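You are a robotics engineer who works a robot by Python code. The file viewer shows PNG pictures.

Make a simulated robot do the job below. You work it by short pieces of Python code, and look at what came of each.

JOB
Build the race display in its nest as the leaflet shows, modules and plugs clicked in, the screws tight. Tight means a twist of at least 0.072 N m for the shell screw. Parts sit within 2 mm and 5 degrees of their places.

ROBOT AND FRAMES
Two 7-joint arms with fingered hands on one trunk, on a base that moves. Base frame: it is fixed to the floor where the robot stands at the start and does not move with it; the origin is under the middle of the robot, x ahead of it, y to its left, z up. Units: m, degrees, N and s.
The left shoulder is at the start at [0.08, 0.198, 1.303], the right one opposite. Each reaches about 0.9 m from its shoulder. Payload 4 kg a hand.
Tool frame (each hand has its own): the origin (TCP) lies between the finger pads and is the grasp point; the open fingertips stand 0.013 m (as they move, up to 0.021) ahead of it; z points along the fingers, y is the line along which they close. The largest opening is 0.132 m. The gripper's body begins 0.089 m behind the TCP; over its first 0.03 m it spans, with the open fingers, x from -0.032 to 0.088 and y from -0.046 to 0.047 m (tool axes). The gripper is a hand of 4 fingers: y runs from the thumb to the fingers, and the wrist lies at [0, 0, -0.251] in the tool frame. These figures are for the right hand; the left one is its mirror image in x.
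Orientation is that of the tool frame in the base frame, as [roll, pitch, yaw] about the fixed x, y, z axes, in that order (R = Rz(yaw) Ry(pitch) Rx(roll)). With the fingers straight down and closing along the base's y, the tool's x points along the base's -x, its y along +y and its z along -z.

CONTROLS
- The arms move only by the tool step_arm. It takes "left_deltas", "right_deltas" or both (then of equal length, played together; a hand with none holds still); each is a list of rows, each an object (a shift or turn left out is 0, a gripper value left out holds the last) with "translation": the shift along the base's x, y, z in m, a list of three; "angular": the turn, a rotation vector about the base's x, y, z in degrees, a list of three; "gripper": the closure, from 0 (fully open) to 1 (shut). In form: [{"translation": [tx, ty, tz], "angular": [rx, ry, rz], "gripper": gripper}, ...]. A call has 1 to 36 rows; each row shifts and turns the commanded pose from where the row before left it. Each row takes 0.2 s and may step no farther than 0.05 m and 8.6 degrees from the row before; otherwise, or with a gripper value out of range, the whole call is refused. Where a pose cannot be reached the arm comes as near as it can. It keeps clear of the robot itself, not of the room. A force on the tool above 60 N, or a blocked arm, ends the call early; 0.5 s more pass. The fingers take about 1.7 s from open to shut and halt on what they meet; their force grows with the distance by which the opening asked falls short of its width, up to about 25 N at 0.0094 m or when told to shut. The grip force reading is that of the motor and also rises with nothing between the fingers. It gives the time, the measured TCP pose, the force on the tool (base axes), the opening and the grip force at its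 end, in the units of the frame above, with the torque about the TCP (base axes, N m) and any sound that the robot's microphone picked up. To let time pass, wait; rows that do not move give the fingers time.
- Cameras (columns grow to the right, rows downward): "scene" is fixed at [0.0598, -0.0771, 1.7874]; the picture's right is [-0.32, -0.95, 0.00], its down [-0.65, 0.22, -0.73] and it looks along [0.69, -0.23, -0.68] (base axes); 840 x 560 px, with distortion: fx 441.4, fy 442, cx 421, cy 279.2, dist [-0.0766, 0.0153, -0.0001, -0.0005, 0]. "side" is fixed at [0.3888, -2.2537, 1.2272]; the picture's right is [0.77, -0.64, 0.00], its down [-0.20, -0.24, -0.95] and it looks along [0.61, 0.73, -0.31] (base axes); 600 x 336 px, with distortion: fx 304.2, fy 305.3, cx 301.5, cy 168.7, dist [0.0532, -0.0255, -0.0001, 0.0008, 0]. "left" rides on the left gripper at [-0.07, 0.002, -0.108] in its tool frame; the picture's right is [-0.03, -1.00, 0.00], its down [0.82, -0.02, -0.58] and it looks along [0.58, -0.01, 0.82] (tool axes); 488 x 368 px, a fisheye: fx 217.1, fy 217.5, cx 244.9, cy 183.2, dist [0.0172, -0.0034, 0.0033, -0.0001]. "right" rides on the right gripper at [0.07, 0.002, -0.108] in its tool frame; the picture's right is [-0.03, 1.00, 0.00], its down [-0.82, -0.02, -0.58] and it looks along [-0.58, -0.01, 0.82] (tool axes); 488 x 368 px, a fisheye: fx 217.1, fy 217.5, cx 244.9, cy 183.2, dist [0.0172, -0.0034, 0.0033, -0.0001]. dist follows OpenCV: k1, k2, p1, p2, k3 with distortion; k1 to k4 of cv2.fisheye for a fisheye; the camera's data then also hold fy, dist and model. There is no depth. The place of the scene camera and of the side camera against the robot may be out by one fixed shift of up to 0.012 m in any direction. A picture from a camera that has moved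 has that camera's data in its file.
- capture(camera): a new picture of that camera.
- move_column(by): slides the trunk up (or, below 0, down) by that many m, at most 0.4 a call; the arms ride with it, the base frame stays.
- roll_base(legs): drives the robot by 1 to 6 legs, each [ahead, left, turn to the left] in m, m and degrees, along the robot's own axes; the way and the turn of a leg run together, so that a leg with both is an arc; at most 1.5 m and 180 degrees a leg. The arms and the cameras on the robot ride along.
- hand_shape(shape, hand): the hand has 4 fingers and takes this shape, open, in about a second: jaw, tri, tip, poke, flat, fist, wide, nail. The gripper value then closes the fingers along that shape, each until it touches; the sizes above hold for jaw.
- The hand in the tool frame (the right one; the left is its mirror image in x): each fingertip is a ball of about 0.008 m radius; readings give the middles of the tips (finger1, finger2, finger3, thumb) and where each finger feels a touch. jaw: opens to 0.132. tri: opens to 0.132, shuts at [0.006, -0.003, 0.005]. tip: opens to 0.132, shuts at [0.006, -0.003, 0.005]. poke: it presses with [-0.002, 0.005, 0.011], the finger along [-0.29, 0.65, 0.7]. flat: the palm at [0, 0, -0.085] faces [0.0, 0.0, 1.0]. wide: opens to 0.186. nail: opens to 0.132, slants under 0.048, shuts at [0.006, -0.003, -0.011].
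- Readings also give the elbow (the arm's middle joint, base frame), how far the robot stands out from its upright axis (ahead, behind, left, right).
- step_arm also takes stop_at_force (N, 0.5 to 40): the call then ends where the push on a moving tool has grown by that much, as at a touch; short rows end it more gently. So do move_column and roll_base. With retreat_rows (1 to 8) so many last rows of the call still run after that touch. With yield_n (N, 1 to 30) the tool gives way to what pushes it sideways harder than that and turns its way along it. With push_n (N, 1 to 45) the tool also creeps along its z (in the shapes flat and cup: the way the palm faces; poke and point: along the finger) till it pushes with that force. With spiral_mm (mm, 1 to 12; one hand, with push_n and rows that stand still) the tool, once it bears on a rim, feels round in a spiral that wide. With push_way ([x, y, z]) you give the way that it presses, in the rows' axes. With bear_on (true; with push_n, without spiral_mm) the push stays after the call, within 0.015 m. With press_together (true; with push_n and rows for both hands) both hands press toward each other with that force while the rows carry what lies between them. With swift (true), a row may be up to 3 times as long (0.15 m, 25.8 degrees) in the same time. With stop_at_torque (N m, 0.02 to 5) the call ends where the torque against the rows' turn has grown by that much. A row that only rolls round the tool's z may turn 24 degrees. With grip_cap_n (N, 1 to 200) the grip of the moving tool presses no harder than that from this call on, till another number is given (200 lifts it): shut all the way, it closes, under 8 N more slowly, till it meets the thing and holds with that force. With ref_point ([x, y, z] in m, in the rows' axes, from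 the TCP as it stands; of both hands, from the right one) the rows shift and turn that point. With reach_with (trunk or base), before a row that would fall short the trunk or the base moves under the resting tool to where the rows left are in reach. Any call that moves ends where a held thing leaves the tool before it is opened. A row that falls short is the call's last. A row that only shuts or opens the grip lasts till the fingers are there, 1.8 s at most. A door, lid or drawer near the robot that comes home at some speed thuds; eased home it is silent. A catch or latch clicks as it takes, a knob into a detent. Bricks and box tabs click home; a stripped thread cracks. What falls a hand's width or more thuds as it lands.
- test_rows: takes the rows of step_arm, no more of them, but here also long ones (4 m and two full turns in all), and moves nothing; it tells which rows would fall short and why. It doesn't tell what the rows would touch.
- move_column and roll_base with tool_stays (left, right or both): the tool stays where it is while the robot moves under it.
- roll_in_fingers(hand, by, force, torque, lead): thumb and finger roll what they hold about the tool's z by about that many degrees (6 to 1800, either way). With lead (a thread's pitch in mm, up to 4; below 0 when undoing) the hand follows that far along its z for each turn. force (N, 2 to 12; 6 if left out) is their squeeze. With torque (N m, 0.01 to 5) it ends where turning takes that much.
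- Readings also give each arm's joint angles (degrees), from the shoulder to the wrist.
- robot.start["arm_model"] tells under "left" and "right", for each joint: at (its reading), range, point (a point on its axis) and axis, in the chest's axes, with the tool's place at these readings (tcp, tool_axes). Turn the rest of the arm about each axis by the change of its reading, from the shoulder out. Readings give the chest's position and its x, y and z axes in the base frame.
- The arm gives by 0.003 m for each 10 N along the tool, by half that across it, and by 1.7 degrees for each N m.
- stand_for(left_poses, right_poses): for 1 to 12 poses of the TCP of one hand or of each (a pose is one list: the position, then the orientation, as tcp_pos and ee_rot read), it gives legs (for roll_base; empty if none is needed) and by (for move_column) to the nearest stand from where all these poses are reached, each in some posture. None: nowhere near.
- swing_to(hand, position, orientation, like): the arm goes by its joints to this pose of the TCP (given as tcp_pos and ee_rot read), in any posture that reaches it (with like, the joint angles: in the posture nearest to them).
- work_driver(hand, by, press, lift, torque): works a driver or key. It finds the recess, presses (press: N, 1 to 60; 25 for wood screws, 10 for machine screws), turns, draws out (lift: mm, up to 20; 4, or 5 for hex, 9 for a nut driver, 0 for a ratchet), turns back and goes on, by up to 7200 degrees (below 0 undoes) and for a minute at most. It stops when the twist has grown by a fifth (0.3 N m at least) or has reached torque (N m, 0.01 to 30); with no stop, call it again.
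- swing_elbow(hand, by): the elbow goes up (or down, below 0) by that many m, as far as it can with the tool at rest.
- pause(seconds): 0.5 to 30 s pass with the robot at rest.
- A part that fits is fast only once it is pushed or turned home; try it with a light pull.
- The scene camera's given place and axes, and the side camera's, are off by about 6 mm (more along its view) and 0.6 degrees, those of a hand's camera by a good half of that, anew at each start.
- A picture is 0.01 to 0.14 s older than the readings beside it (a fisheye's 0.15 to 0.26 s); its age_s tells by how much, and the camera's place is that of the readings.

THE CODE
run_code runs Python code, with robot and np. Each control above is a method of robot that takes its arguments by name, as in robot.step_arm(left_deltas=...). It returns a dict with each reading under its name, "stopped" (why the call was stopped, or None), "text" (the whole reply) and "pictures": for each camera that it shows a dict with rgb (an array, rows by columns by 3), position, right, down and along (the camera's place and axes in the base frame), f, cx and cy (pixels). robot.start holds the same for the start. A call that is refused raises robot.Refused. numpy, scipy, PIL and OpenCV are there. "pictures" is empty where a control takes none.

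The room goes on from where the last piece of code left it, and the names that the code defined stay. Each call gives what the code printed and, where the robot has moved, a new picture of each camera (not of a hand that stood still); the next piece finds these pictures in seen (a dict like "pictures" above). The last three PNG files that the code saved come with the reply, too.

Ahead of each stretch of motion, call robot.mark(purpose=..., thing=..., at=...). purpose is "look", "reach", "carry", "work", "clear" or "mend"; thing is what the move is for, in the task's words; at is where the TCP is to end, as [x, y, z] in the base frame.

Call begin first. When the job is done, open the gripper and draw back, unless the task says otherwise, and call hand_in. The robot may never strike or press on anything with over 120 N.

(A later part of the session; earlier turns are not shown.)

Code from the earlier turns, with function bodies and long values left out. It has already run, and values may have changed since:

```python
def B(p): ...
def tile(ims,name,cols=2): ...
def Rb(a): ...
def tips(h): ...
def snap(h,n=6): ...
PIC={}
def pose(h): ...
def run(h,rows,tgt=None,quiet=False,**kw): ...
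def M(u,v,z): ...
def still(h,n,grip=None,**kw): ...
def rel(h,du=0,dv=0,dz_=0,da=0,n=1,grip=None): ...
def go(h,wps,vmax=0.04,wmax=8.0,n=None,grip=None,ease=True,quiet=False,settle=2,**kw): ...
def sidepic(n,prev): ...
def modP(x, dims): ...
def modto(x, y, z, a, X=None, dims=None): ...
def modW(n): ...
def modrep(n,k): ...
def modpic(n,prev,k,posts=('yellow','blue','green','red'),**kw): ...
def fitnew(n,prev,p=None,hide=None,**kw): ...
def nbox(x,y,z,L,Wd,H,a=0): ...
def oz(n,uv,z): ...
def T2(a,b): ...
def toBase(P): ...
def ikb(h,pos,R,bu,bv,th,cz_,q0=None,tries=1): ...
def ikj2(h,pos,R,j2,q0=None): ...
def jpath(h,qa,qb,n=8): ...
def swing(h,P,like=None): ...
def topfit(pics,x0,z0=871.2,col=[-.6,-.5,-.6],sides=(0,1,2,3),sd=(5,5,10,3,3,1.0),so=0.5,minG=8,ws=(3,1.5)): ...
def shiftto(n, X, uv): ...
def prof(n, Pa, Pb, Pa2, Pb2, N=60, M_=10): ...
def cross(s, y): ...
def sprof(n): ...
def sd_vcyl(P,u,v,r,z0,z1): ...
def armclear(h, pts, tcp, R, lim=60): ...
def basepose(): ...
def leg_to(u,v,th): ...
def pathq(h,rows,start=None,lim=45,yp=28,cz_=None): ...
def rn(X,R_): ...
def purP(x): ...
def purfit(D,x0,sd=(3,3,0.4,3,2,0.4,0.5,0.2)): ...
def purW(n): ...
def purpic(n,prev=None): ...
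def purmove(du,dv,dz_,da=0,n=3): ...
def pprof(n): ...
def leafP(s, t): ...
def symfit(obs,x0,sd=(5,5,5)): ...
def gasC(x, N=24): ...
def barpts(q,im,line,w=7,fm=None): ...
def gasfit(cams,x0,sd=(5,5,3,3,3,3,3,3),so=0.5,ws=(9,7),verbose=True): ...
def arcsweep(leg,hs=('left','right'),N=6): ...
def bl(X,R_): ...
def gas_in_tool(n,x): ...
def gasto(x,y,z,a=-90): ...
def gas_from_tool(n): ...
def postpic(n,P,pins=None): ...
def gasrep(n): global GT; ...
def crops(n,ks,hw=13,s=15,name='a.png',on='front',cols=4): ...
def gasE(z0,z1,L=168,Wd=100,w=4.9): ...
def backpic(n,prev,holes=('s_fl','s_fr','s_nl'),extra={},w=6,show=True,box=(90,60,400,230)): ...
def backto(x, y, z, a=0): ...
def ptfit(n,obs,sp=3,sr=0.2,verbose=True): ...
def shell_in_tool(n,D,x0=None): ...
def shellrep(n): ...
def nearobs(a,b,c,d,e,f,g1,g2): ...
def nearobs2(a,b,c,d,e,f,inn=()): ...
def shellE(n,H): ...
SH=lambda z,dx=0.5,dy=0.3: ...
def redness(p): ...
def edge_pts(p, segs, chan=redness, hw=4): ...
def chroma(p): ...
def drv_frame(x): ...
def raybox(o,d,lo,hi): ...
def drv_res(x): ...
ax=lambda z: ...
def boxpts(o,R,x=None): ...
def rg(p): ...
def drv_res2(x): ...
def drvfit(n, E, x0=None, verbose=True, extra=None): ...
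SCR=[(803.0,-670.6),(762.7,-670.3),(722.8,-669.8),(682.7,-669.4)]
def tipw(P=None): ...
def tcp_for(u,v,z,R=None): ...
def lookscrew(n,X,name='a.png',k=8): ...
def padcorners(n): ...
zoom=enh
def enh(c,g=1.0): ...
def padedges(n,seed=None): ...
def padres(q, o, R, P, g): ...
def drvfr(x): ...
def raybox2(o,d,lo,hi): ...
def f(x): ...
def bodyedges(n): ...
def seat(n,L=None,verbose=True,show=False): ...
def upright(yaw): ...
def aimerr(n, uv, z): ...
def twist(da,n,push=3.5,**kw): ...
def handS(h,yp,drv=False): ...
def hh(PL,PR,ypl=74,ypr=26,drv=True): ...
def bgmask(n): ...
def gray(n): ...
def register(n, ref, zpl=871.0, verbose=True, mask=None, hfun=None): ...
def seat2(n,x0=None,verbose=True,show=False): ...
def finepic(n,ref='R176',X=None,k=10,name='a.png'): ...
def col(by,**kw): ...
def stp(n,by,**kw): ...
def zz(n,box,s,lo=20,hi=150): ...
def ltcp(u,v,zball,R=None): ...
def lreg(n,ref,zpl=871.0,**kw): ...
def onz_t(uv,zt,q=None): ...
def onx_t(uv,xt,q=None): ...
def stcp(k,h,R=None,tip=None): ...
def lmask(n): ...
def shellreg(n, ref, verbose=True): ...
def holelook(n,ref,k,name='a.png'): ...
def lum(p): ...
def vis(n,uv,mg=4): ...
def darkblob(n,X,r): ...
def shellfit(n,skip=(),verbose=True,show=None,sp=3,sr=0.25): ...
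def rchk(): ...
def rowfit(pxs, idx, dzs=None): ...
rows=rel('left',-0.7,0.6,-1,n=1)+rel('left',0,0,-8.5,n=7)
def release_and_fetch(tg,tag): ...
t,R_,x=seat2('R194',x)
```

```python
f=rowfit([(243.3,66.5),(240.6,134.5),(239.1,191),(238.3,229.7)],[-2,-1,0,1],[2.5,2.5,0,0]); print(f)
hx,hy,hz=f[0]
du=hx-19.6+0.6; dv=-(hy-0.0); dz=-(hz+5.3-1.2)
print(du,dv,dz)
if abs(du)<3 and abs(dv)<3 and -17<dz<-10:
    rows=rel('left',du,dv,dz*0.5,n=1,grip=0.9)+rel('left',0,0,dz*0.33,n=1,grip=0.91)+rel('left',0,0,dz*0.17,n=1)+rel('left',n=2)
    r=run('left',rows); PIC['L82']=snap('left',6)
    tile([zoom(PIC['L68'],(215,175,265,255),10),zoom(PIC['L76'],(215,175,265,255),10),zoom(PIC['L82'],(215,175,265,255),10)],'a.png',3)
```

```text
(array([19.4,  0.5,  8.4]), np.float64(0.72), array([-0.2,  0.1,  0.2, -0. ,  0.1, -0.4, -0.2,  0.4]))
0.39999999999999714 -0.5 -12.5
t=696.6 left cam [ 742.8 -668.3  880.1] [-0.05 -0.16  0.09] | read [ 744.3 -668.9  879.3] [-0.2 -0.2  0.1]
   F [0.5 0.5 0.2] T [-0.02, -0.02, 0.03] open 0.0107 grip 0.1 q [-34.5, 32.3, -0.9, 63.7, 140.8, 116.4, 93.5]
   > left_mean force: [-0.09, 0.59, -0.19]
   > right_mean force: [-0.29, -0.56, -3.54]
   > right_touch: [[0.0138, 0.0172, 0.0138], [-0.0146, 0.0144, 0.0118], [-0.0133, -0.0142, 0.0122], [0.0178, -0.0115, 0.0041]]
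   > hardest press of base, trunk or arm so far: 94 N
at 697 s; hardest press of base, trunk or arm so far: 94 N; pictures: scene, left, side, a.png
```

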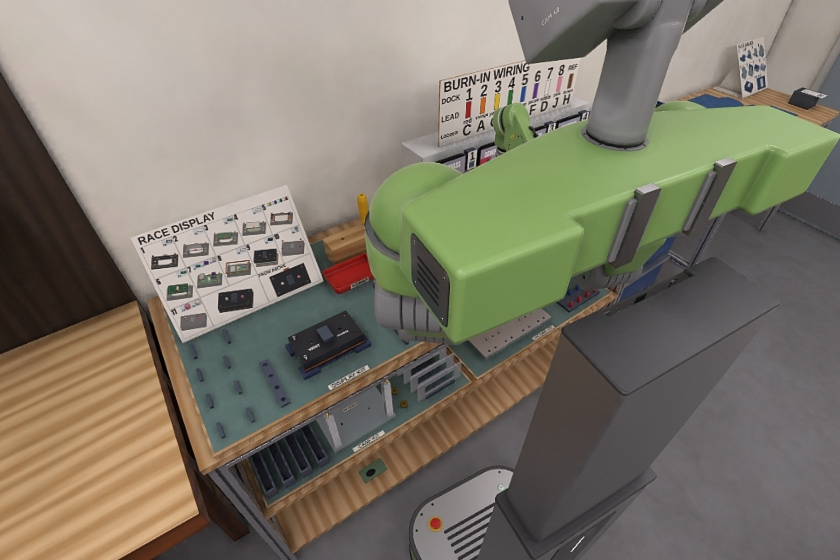

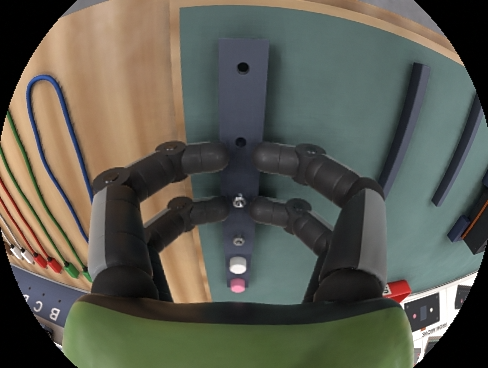

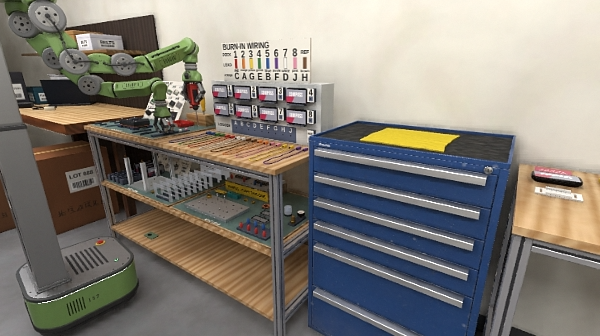

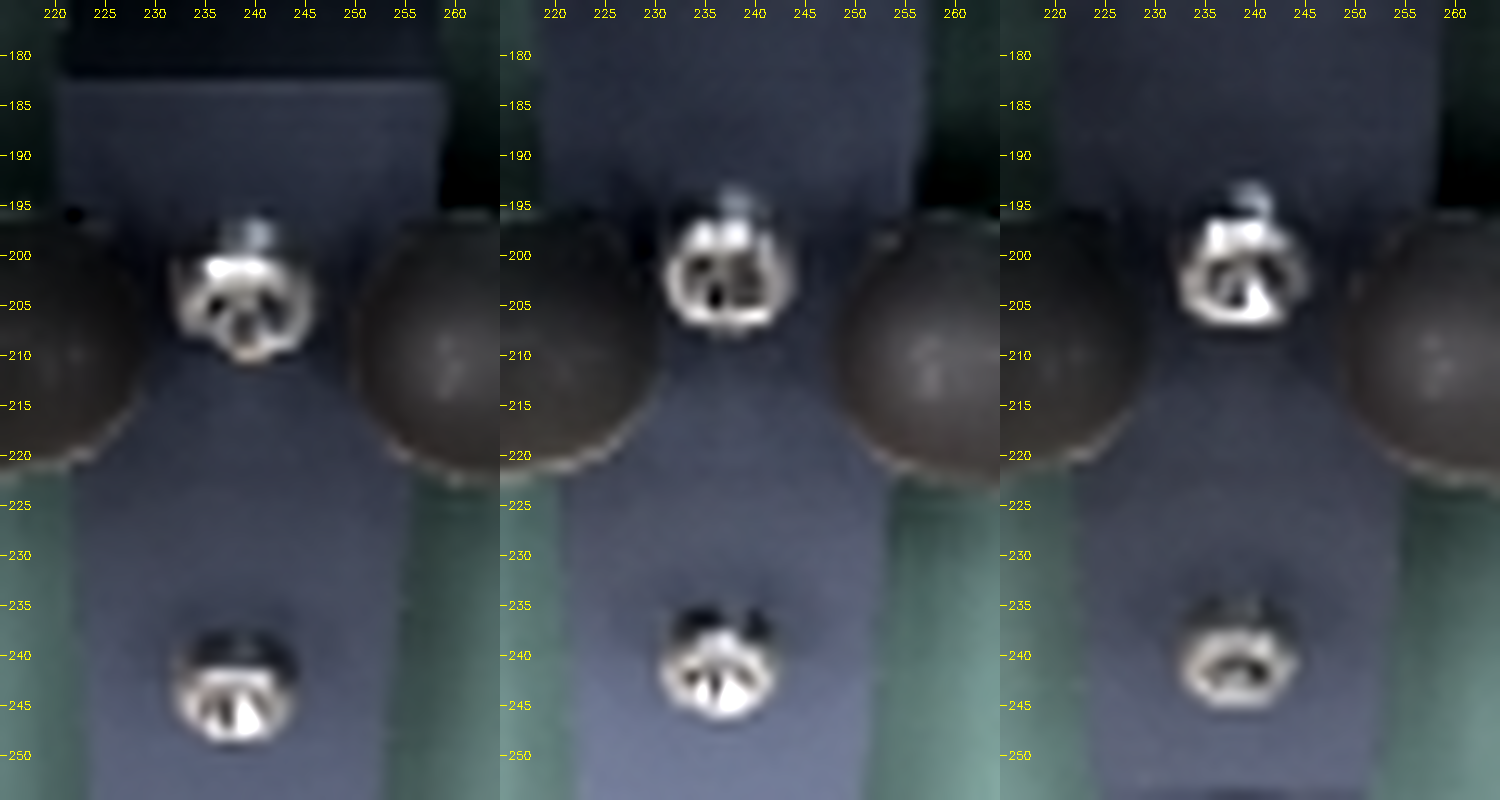

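```python
def pinch_lift(du,dv,key,tag):
    run('left',rel('left',du,dv,0,n=1)+rel('left',n=2),push_n=2,quiet=True)
    still('left',1,grip=1,grip_cap_n=5,push_n=2); print(np.round(tips('left')*1000,1).tolist())
    T=tips('left')*1000; gap=T[1,1]-T[2,1]; print('gap',gap)
    if 18<gap<22.5:
        robot.mark(purpose='carry',thing='screw',at=stcp(key,0).tolist())
        run('left',rel('left',0,0,6,n=2)+rel('left',0,0,16,n=2)+rel('left',n=2))
    rchk(); PIC[tag]=snap('left',6)
pinch_lift(-0.9,0,(1,-1),'L83')
tile([zoom(PIC['L71'],(215,160,265,230),10),zoom(PIC['L83'],(215,160,265,230),10)],'a.png',2)
```

```text
t=698.4 left cam [ 742.  -669.7  879.3] [-0.   -0.21  0.12] | read [ 743.3 -668.5  878.6] [-0.2 -0.3  0.1]
   F [0.  0.1 2.9] T [0.01, 0.02, 0.0] open 0.0002 grip 5.2 q [-34.6, 32.3, -1.0, 63.6, 141.0, 116.0, 93.8]
   > left_touch: [-, [0.018, 0.0041, -0.0066], [0.0179, -0.0042, -0.0065], -]
   > right_touch: [[0.0139, 0.0168, 0.0125], [-0.014, 0.0142, 0.0119], [-0.0136, -0.0145, 0.0121], [0.0177, -0.0122, 0.0036]]
   > hardest press of base, trunk or arm so far: 94 N
[[-18.6, 6.0, -10.2], [17.4, 10.0, -11.0], [18.5, -10.1, -11.4], [-17.7, -7.3, -10.5]]
gap 20.1
t=699.9 left cam [ 744.3 -671.   901. ] [-0.01 -0.25  0.09] | read [ 744.9 -669.2  900.3] [-0.2 -0.3  0.1]
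   F [-0.2  0.4  0.3] T [0.02, 0.01, 0.02] open 0.0008 grip 4.7 q [-34.6, 31.4, 1.4, 66.0, 137.7, 121.9, 90.4]
   > left_mean force: [-0.13, -0.02, -0.11]
   > left_touch: [-, [0.0191, 0.0043, -0.0035], [0.0185, -0.0052, -0.0039], -]
   > right_mean force: [-0.32, -0.32, -3.1]
   > right_touch: [[0.0141, 0.017, 0.0131], [-0.0138, 0.0149, 0.0115], [-0.0138, -0.0145, 0.0118], [0.0178, -0.0116, 0.0038]]
   > hardest press of base, trunk or arm so far: 94 N
   R tips [[17.8, 18.0, 4.8], [-18.2, 15.5, 5.3], [-18.3, -16.2, 3.3], [19.7, -12.8, 2.5]] grip 25.1 F [0.1, -1.0, -3.3]
at 700 s; hardest press of base, trunk or arm so far: 94 N; pictures: scene, left, side, a.png
```

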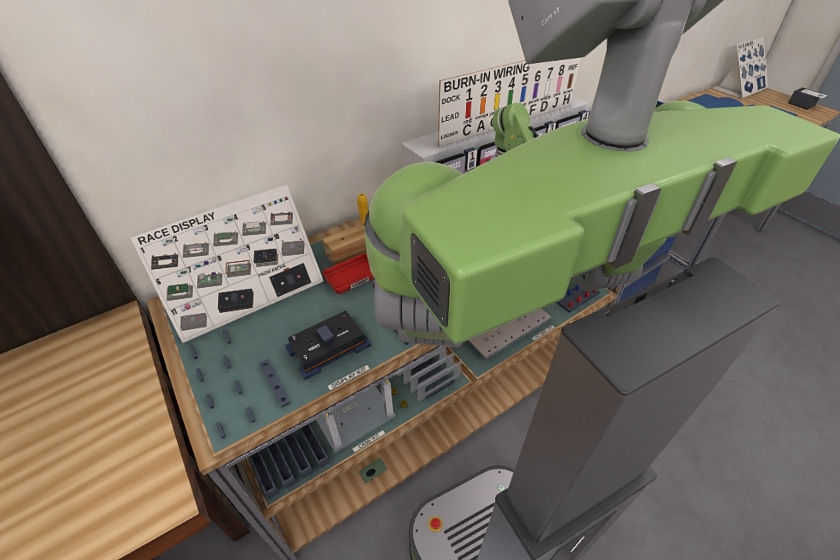

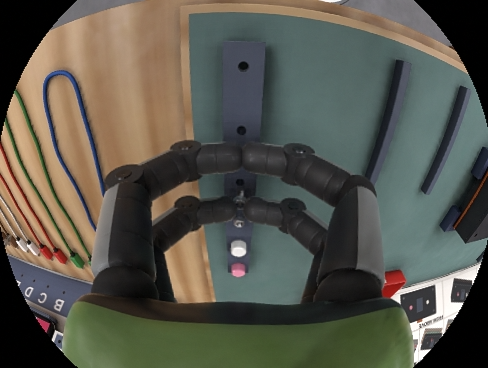

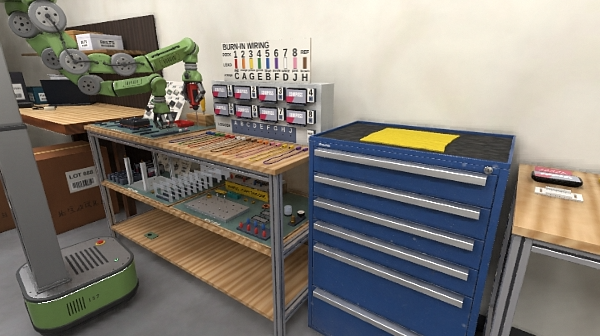

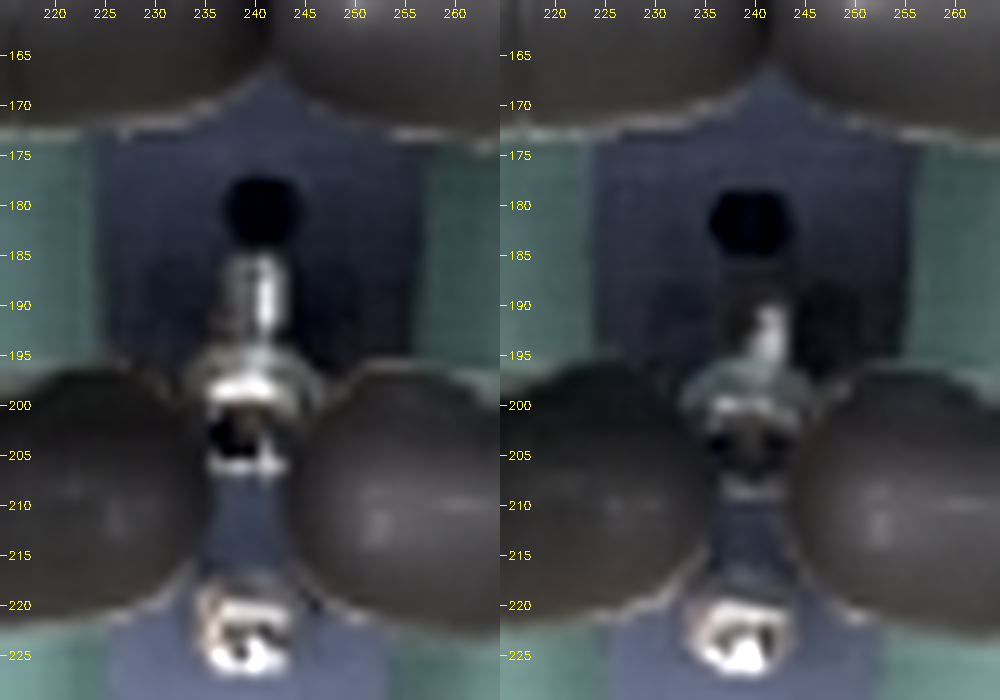

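```python
tg=stcp((1,-1),4.5,tip=np.array([18.6,0,9.2])*1e-3)+M(-1.5,0.8,0); p,R=pose('left')
r=go('left',[(M(752,-640,948),Rb(0)),(M(788,-420,952),None),(tg+[0,0,0.012],None),(tg,None)],settle=2)
rchk()
PIC['L84']=snap('left',6)
tile([zoom(PIC['L78'],(215,160,265,230),10),zoom(PIC['L84'],(215,160,265,230),10),zoom(PIC['L84'],(215,160,265,230),10,0,80)],'a.png',3)
```

```text
t=703.1 left cam [ 790.9 -374.7  931.1] [-0.18  0.09 -0.05] | read [ 791.2 -374.8  931.5] [-0.1 -0.1 -0.1] | aim [ 792.7 -375.4  930.7] [ 0.  0. -0.]
   F [-0.2 -0.6 -0.3] T [0.04, 0.01, 0.02] open 0.0008 grip 5.1 q [0.7, 8.5, 18.3, 84.1, 123.3, 143.7, 40.3]
   > left_mean force: [0.15, -0.12, -0.16]
   > left_touch: [-, [0.0179, 0.0037, -0.0041], [0.0184, -0.0042, -0.0042], -]
   > right_mean force: [0.44, 0.25, -2.91]
   > right_touch: [[0.0138, 0.0174, 0.0123], [-0.0129, 0.015, 0.0124], [-0.0146, -0.0146, 0.0122], [0.0172, -0.0122, 0.0041]]
   > hardest press of base, trunk or arm so far: 94 N
   R tips [[17.8, 18.0, 4.8], [-18.2, 15.5, 5.3], [-18.3, -16.2, 3.3], [19.7, -12.8, 2.5]] grip 25.2 F [-0.1, 0.3, -2.2]
at 703 s; hardest press of base, trunk or arm so far: 94 N; pictures: scene, left, side, a.png
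```

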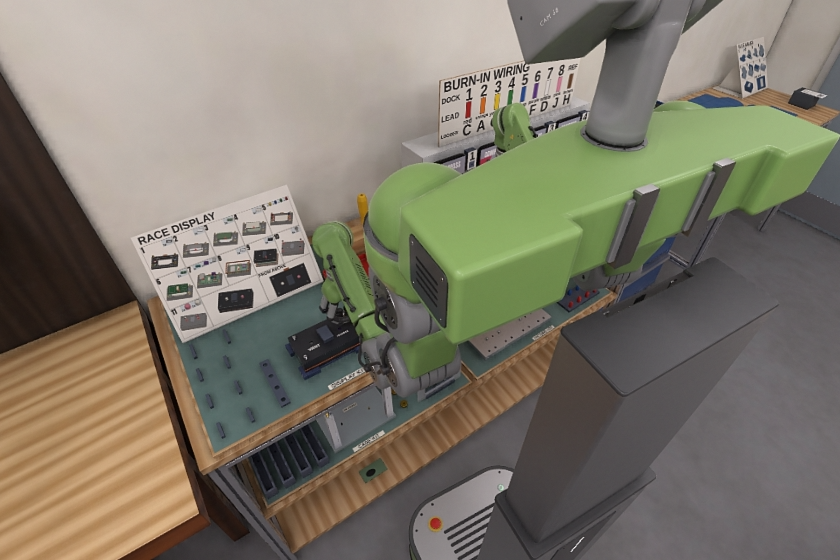

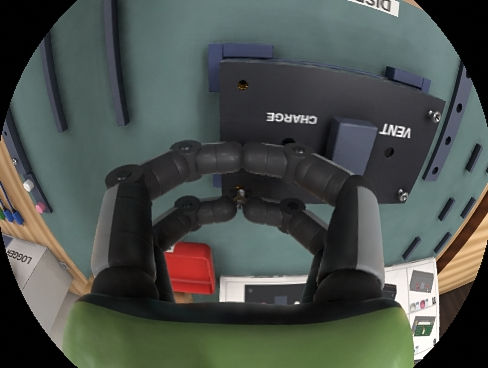

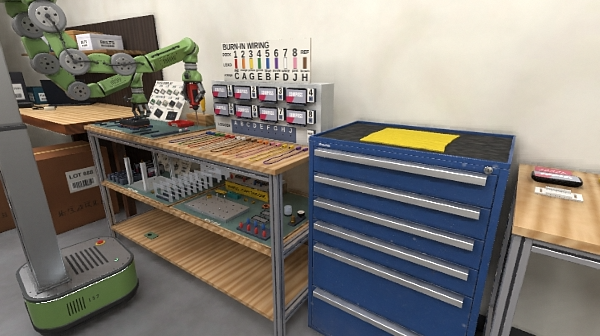

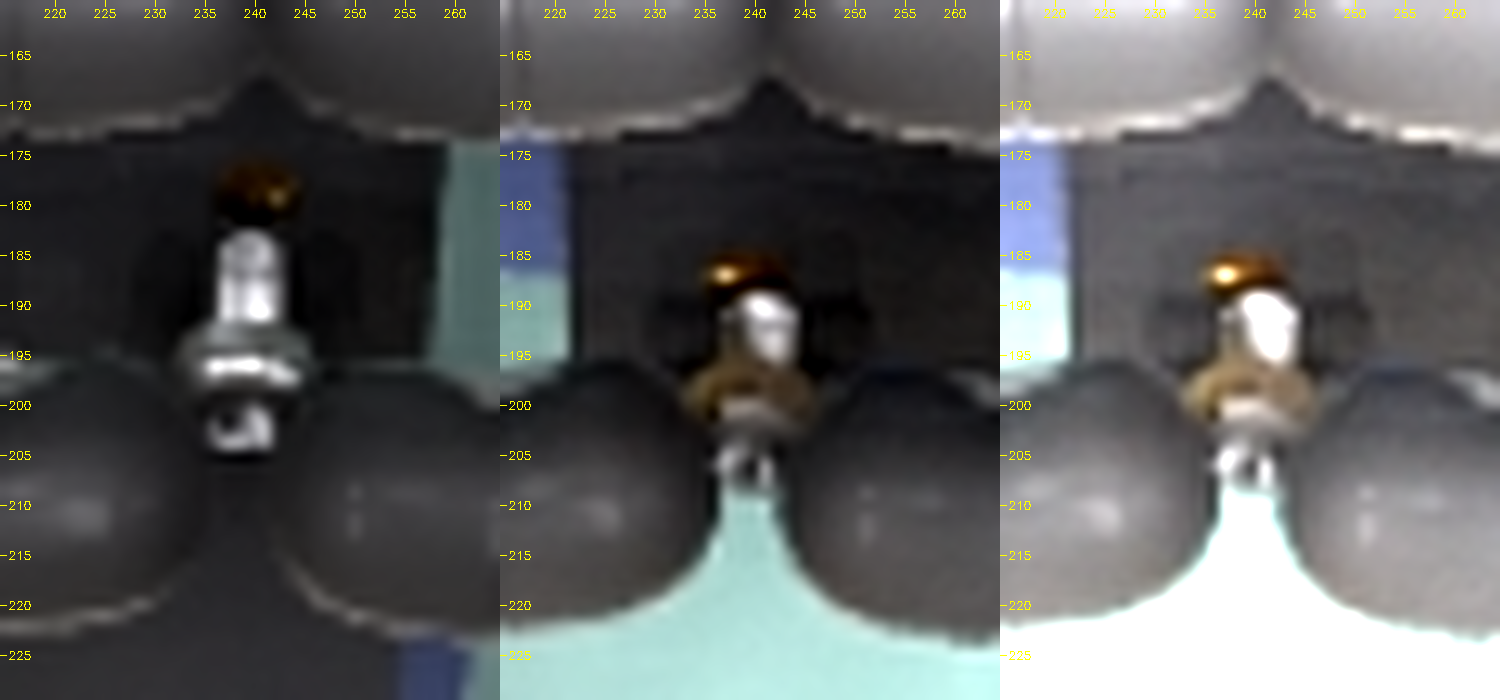

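```python
tile([zoom(PIC['L84'],(228,72,258,100),20,0,110),zoom(PIC['L84'],(225,175,255,203),20,0,110)],'a.png',2)
for off in (0,1,2,3):
    a=onz_t((239.2,187.8),931.3-917+off); b=onz_t((243.2,85.3),931.3-917+off); print(off,np.round(a,1),np.round(b,1),np.linalg.norm(a-b))
print('tip',onz_t((240.4,190.7),9.2),'head',onz_t((239.4,204.2),-5.5))
```

```text
0 [21.4  0.6 14.3] [-49.7  -0.7  14.3] 71.1139617585148
1 [22.2  0.6 15.3] [-49.5  -0.7  15.3] 71.68678399131588
2 [22.9  0.7 16.3] [-49.3  -0.7  16.3] 72.25960622411692
3 [23.7  0.7 17.3] [-49.2  -0.7  17.3] 72.832428456918
tip [20.107 -0.353  9.2  ] head [19.6718 -0.0758 -5.5   ]
at 703 s; hardest press of base, trunk or arm so far: 94 N; pictures: a.png
```

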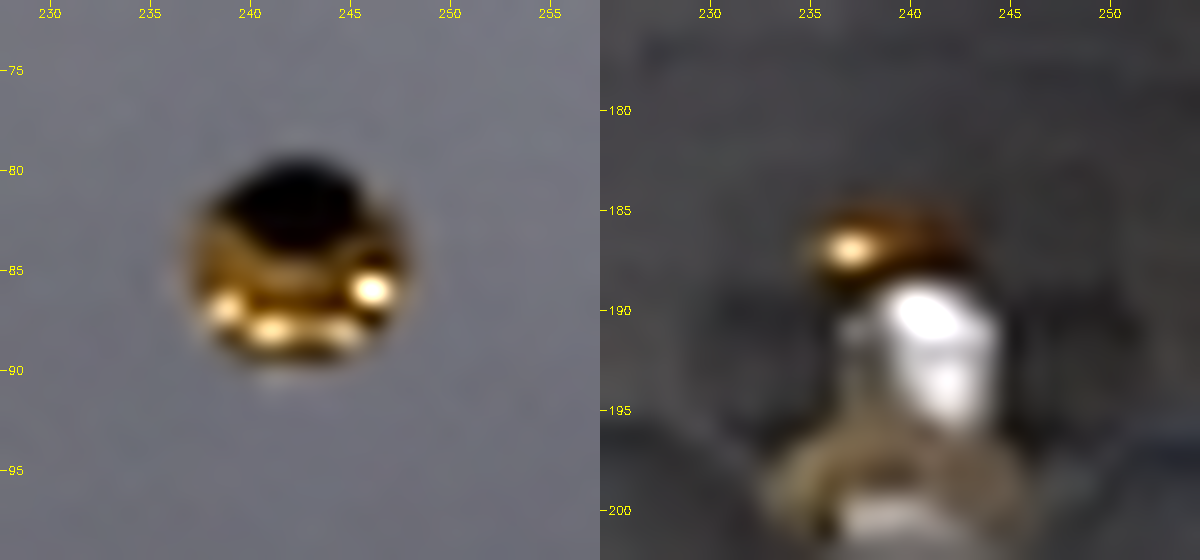

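```python
r=run('left',rel('left',1.4,-0.7,-4.2,n=2)+rel('left',n=2))
PIC['L85']=snap('left',6)
tile([zoom(PIC['L79'],(220,165,265,215),14,0,110),zoom(PIC['L85'],(220,165,265,215),14,0,110)],'a.png',2)
tile([zoom(PIC['L85'],(228,72,258,100),20,0,110)],'b.png',1)
```

```text
t=704.0 left cam [ 792.5 -376.2  924.6] [-0.1   0.08  0.04] | read [ 793.4 -374.9  924.6] [-0.1  0.  -0.1]
   F [0.5 0.6 0.6] T [0.01, 0.0, 0.0] open 0.0008 grip 4.5 q [0.7, 9.4, 17.0, 83.4, 124.9, 141.6, 41.9]
   > left_mean force: [-0.08, 0.18, -0.12]
   > left_touch: [-, [0.0189, 0.0044, -0.004], [0.0191, -0.0053, -0.0038], -]
   > right_mean force: [-0.3, -0.05, -3.21]
   > right_touch: [[0.0142, 0.0173, 0.0138], [-0.0144, 0.0147, 0.0122], [-0.0141, -0.0139, 0.0111], [0.018, -0.0117, 0.0041]]
   > hardest press of base, trunk or arm so far: 94 N
at 704 s; hardest press of base, trunk or arm so far: 94 N; pictures: scene, left, side, a.png, b.png
```

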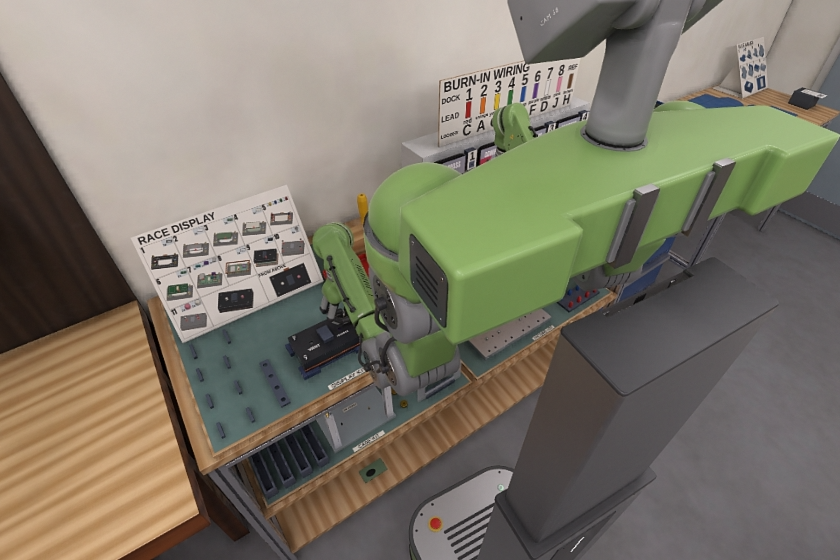

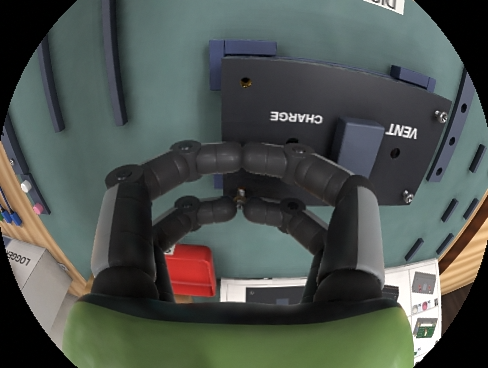

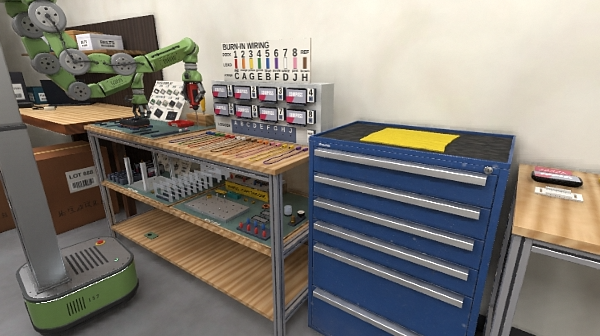

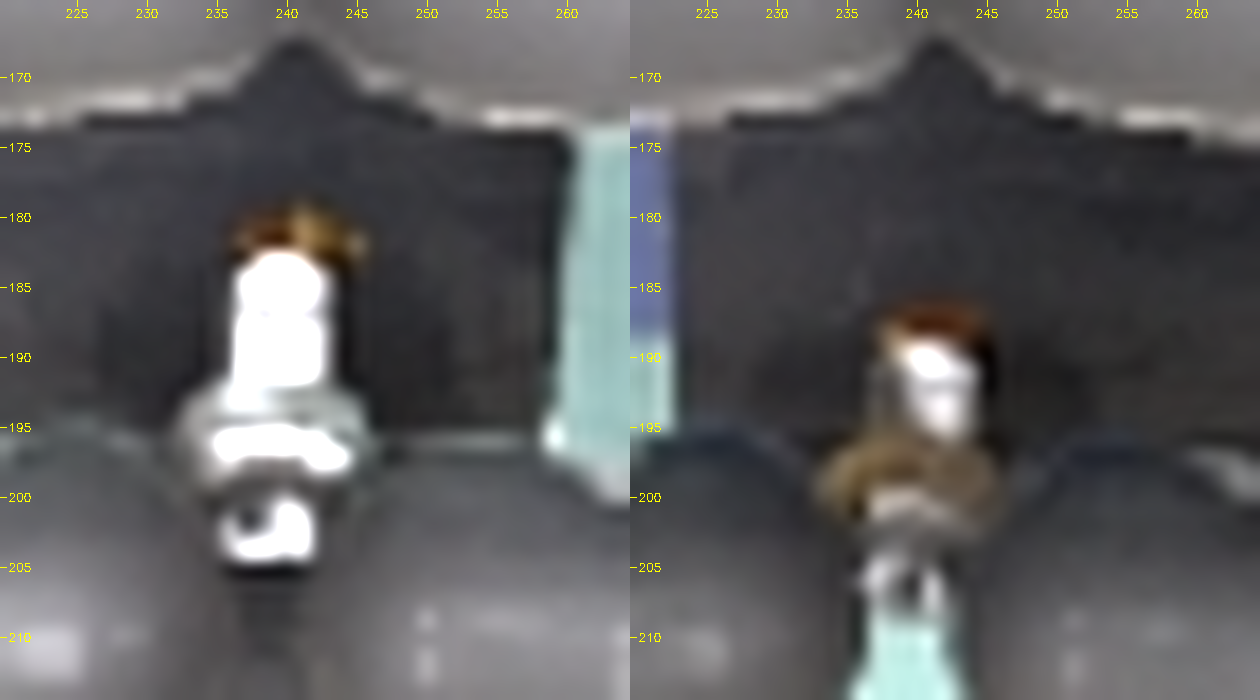

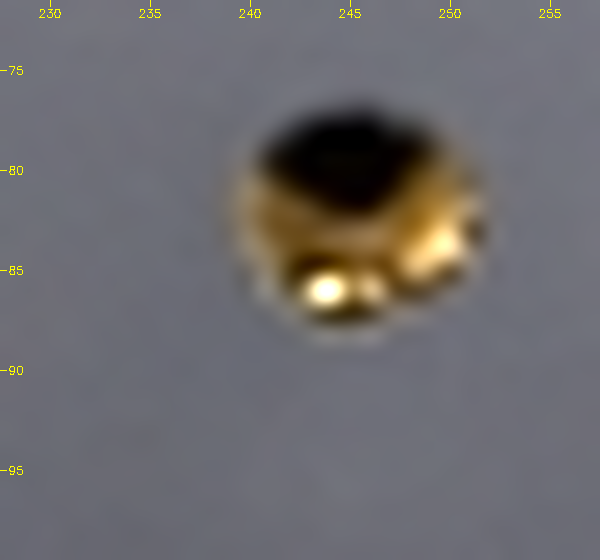

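```python
rows=rel('left',-0.6,0.4,-1,n=1)+rel('left',0,0,-6.5,n=5)
r=run('left',rows,stop_at_force=1.5); rchk()
PIC['L86']=snap('left',6)
tile([zoom(PIC['L80'],(220,165,265,215),14),zoom(PIC['L86'],(220,165,265,215),14)],'a.png',2)
```

```text
t=705.6 left cam [ 792.9 -374.6  921.5] [-0.2   0.12 -0.06] | read [ 792.3 -373.8  921.2] [-0.2 -0.1 -0.1]
   F [-0.2  0.1 -0.3] T [0.01, 0.0, 0.01] open 0.0008 grip 5.5 q [0.8, 9.4, 16.4, 83.5, 125.8, 140.4, 42.7]
   > left_touch: [-, [0.0187, 0.0045, -0.0044], [0.0197, -0.0052, -0.0036], -]
   > right_touch: [[0.0139, 0.0171, 0.0125], [-0.0141, 0.0154, 0.0116], [-0.0135, -0.014, 0.0121], [0.0179, -0.0116, 0.0033]]
   > hardest press of base, trunk or arm so far: 94 N
   > stopped in row 5 (left hand): the force on the tool changed by as much as was asked; the commanded pose now lies on the row's line, as far along as the tool got
   R tips [[17.8, 18.0, 4.8], [-18.2, 15.5, 5.3], [-18.3, -16.2, 3.3], [19.7, -12.8, 2.5]] grip 24.6 F [0.4, -0.2, -3.2]
at 706 s; hardest press of base, trunk or arm so far: 94 N; pictures: scene, left, side, a.png
```

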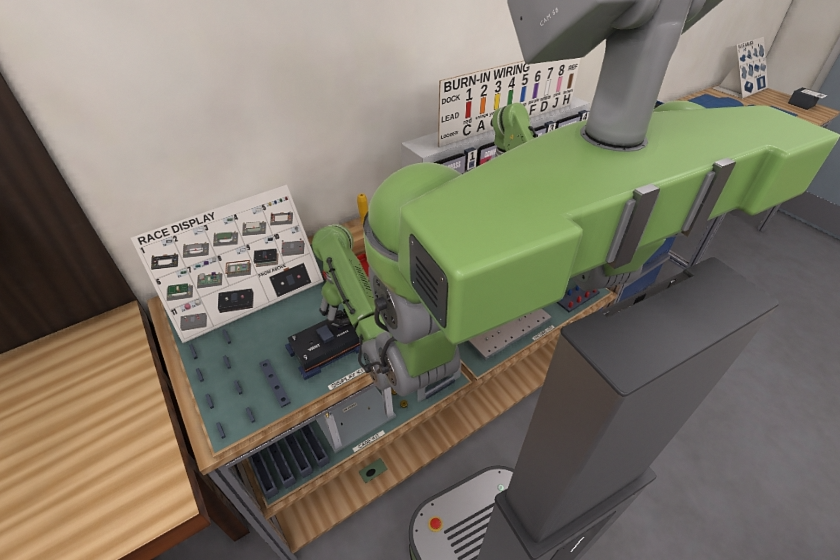

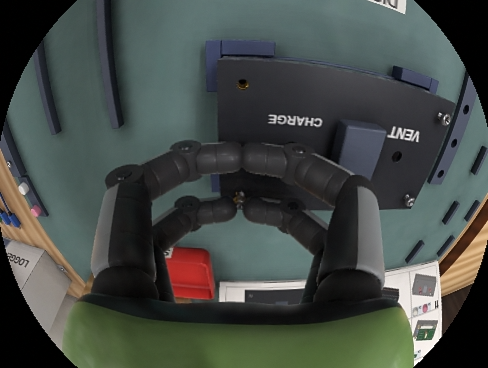

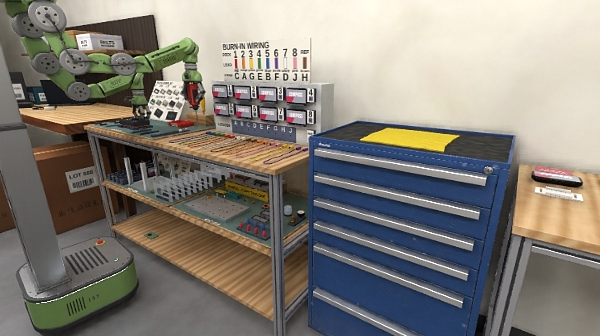

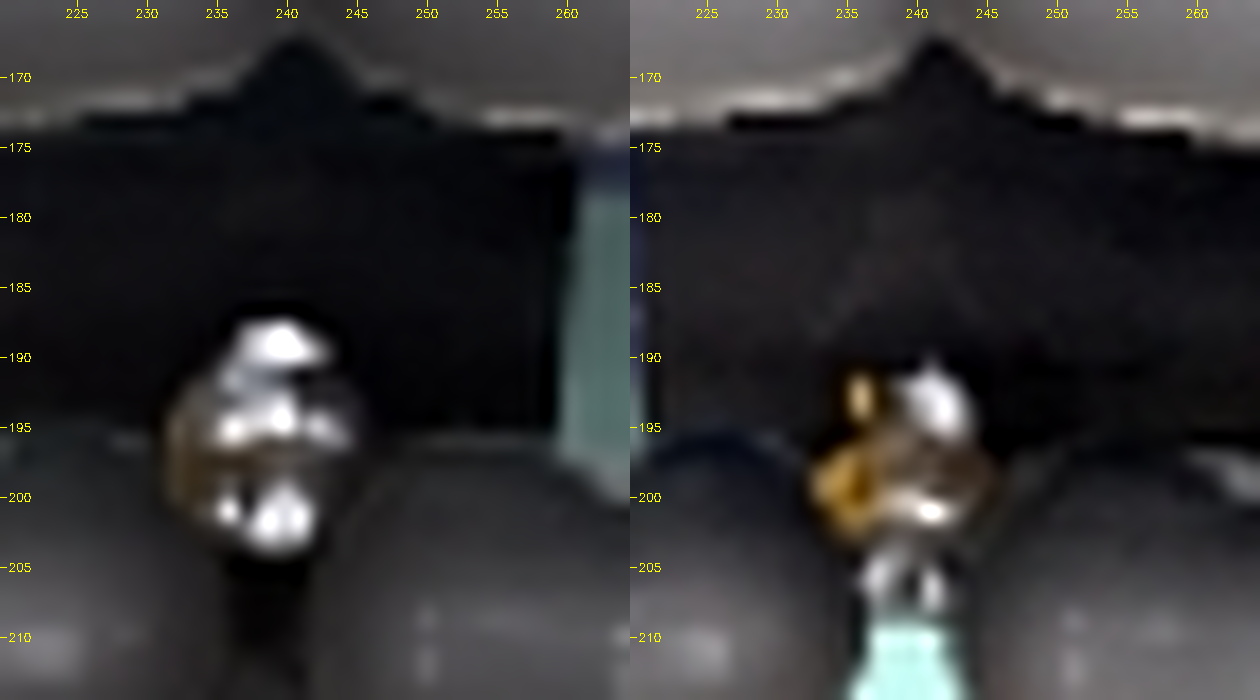

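```python
rows=rel('left',0.2,-0.9,-0.5,n=1)+rel('left',0,0,-2.4,n=2)
r=run('left',rows,stop_at_force=2.0); rchk()
PIC['L87']=snap('left',6)
tile([zoom(PIC['L86'],(220,165,265,215),14),zoom(PIC['L87'],(220,165,265,215),14)],'a.png',2)
```

```text
t=707.1 left cam [ 791.6 -375.6  917.4] [-0.18  0.05 -0.06] | read [ 793.4 -374.5  918.9] [-0.2 -0.1 -0.1]
   F [-0.4 -0.6  0.6] T [-0.01, -0.04, -0.03] open 0.0003 grip 4.8 q [0.8, 9.6, 15.8, 83.4, 126.6, 139.3, 43.5]
   > left_touch: [-, [0.0203, 0.0044, -0.0042], [0.0188, -0.0039, -0.0044], -]
   > right_touch: [[0.014, 0.0165, 0.014], [-0.0138, 0.014, 0.0116], [-0.0136, -0.0138, 0.0123], [0.0185, -0.0133, 0.0097]]
   > hardest press of base, trunk or arm so far: 94 N
   > stopped in row 3 (left hand): the force on the tool changed by as much as was asked; the commanded pose now lies on the row's line, as far along as the tool got
   R tips [[17.8, 18.0, 4.8], [-18.2, 14.9, 4.1], [-18.3, -15.1, 4.2], [20.9, -12.9, 3.0]] grip 25.0 F [-0.1, 0.2, -2.7]
at 707 s; hardest press of base, trunk or arm so far: 94 N; pictures: scene, left, side, a.png
```

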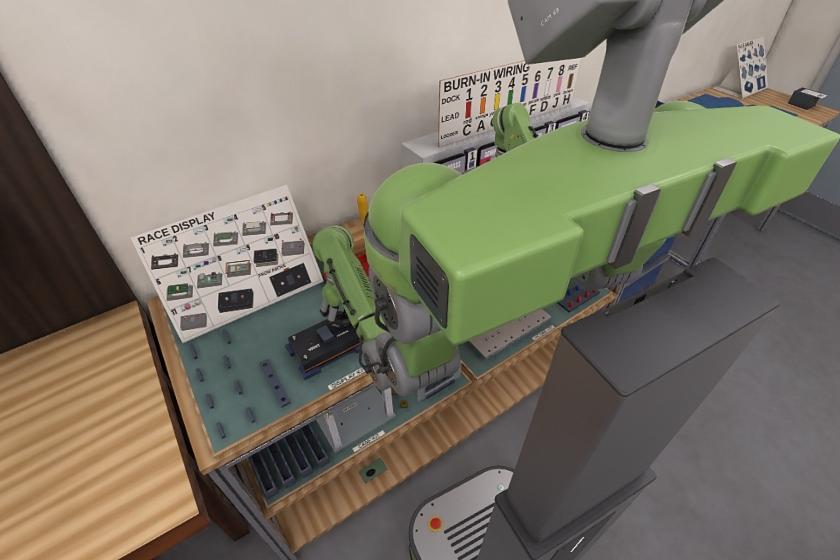

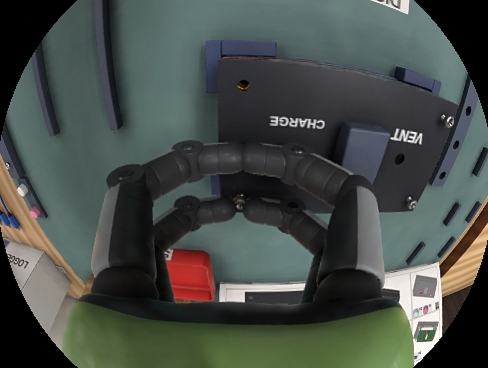

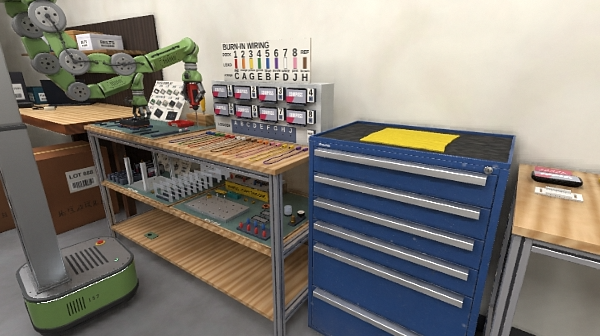

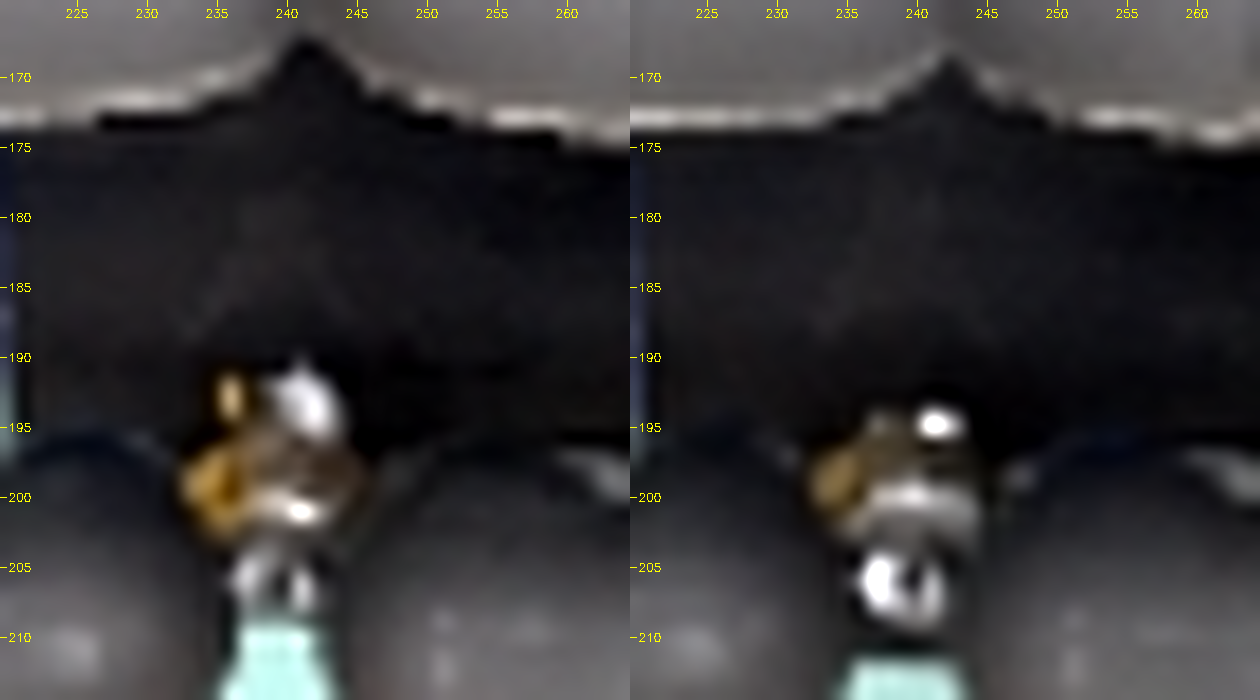

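```python
PIC['R195']=snap('right',8); t,R_,x=seat2('R195',x); t,R_,x=seat2('R195',x)
tile([zoom(PIC['R194'],(120,60,370,330),3),zoom(PIC['R195'],(120,60,370,330),3)],'a.png')
```

```text
R195 [  0.97   0.97 -85.4    1.05   2.77 -40.87] med res 0.26 tip [  3.5  -5.6 135.5] px [236.8 103.5]
R195 [  1.13   0.92 -85.55   1.12   2.77 -40.72] med res 0.24 tip [  3.8  -5.6 135.4] px [236.7 103.2]
at 707 s; hardest press of base, trunk or arm so far: 94 N; pictures: a.png
```

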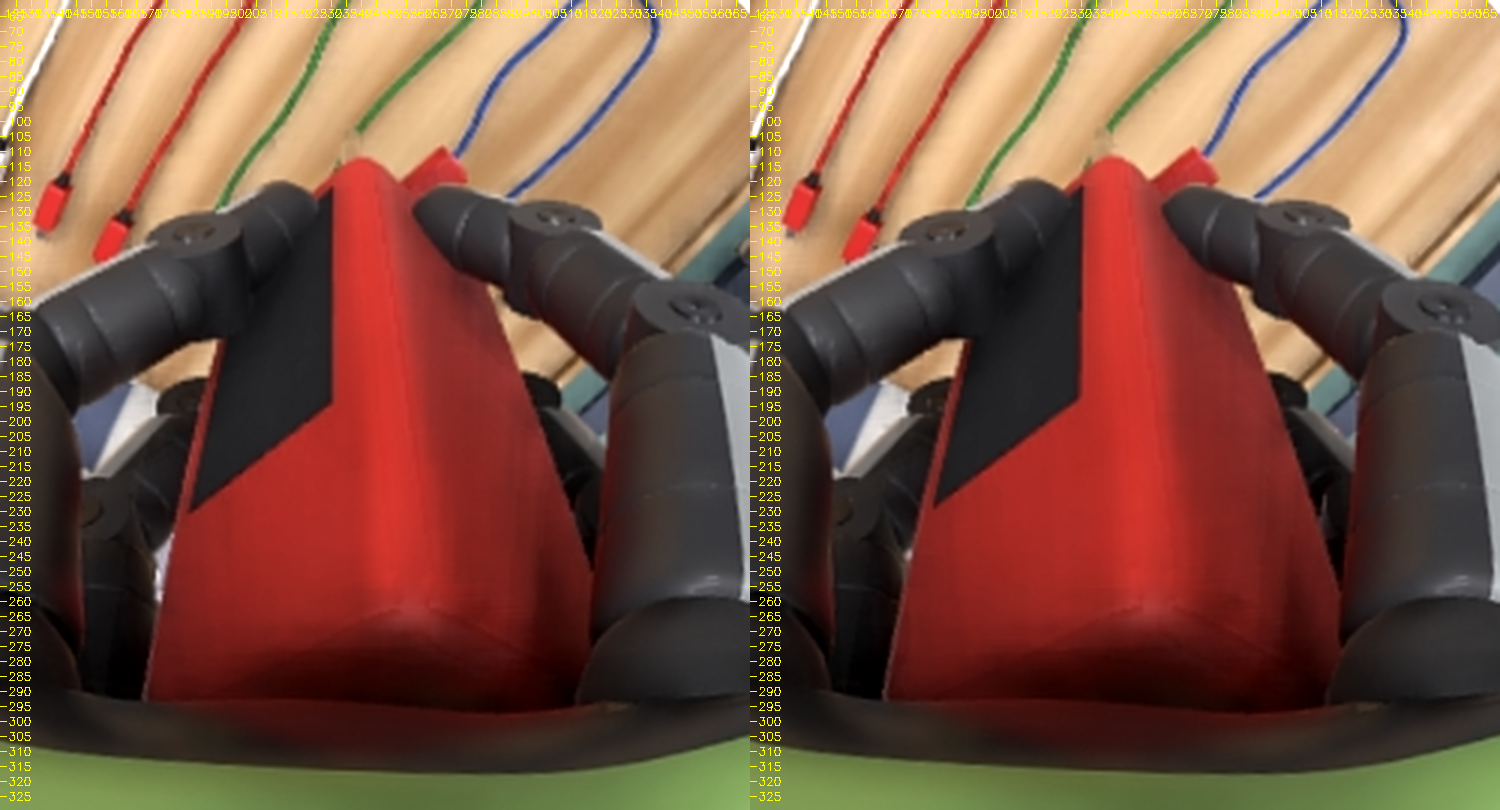

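```python
release_and_fetch(ltcp(*SCR[0],903)+M(0,1.5,-1.5),'L88')
tile([zoom(PIC['L81'],(215,55,275,300),4),zoom(PIC['L88'],(215,55,275,300),4)],'a.png',2)
tile([zoom(PIC['L88'],(220,55,260,145),10),zoom(PIC['L88'],(220,175,260,265),10)],'b.png',2)
```

```text
t=711.4 left cam [ 782.  -671.3  889.5] [-0.13  0.06  0.04] | read [ 781.8 -671.3  889.3] [-0.1  0.  -0.1] | aim [ 784.2 -669.4  890.5] [-0.  0. -0.]
   F [-0.3 -0.3 -0.1] T [0.0, -0.02, 0.03] open 0.0165 grip 0.1 q [-31.9, 40.5, -2.9, 54.2, 143.4, 112.0, 93.2]
   > left_mean force: [0.7, -0.56, -0.78]
   > right_mean force: [0.03, 0.07, -2.7]
   > right_touch: [[0.014, 0.0166, 0.0131], [-0.0139, 0.0141, 0.0121], [-0.0141, -0.0143, 0.0123], [0.0185, -0.0122, 0.0103]]
   > hardest press of base, trunk or arm so far: 94 N
   R tips [[17.8, 18.0, 4.8], [-18.2, 14.9, 4.1], [-18.3, -15.1, 4.2], [20.9, -12.9, 3.0]] grip 25.1 F [0.0, 0.0, -3.2]
at 711 s; hardest press of base, trunk or arm so far: 94 N; pictures: scene, left, side, a.png, b.png
```

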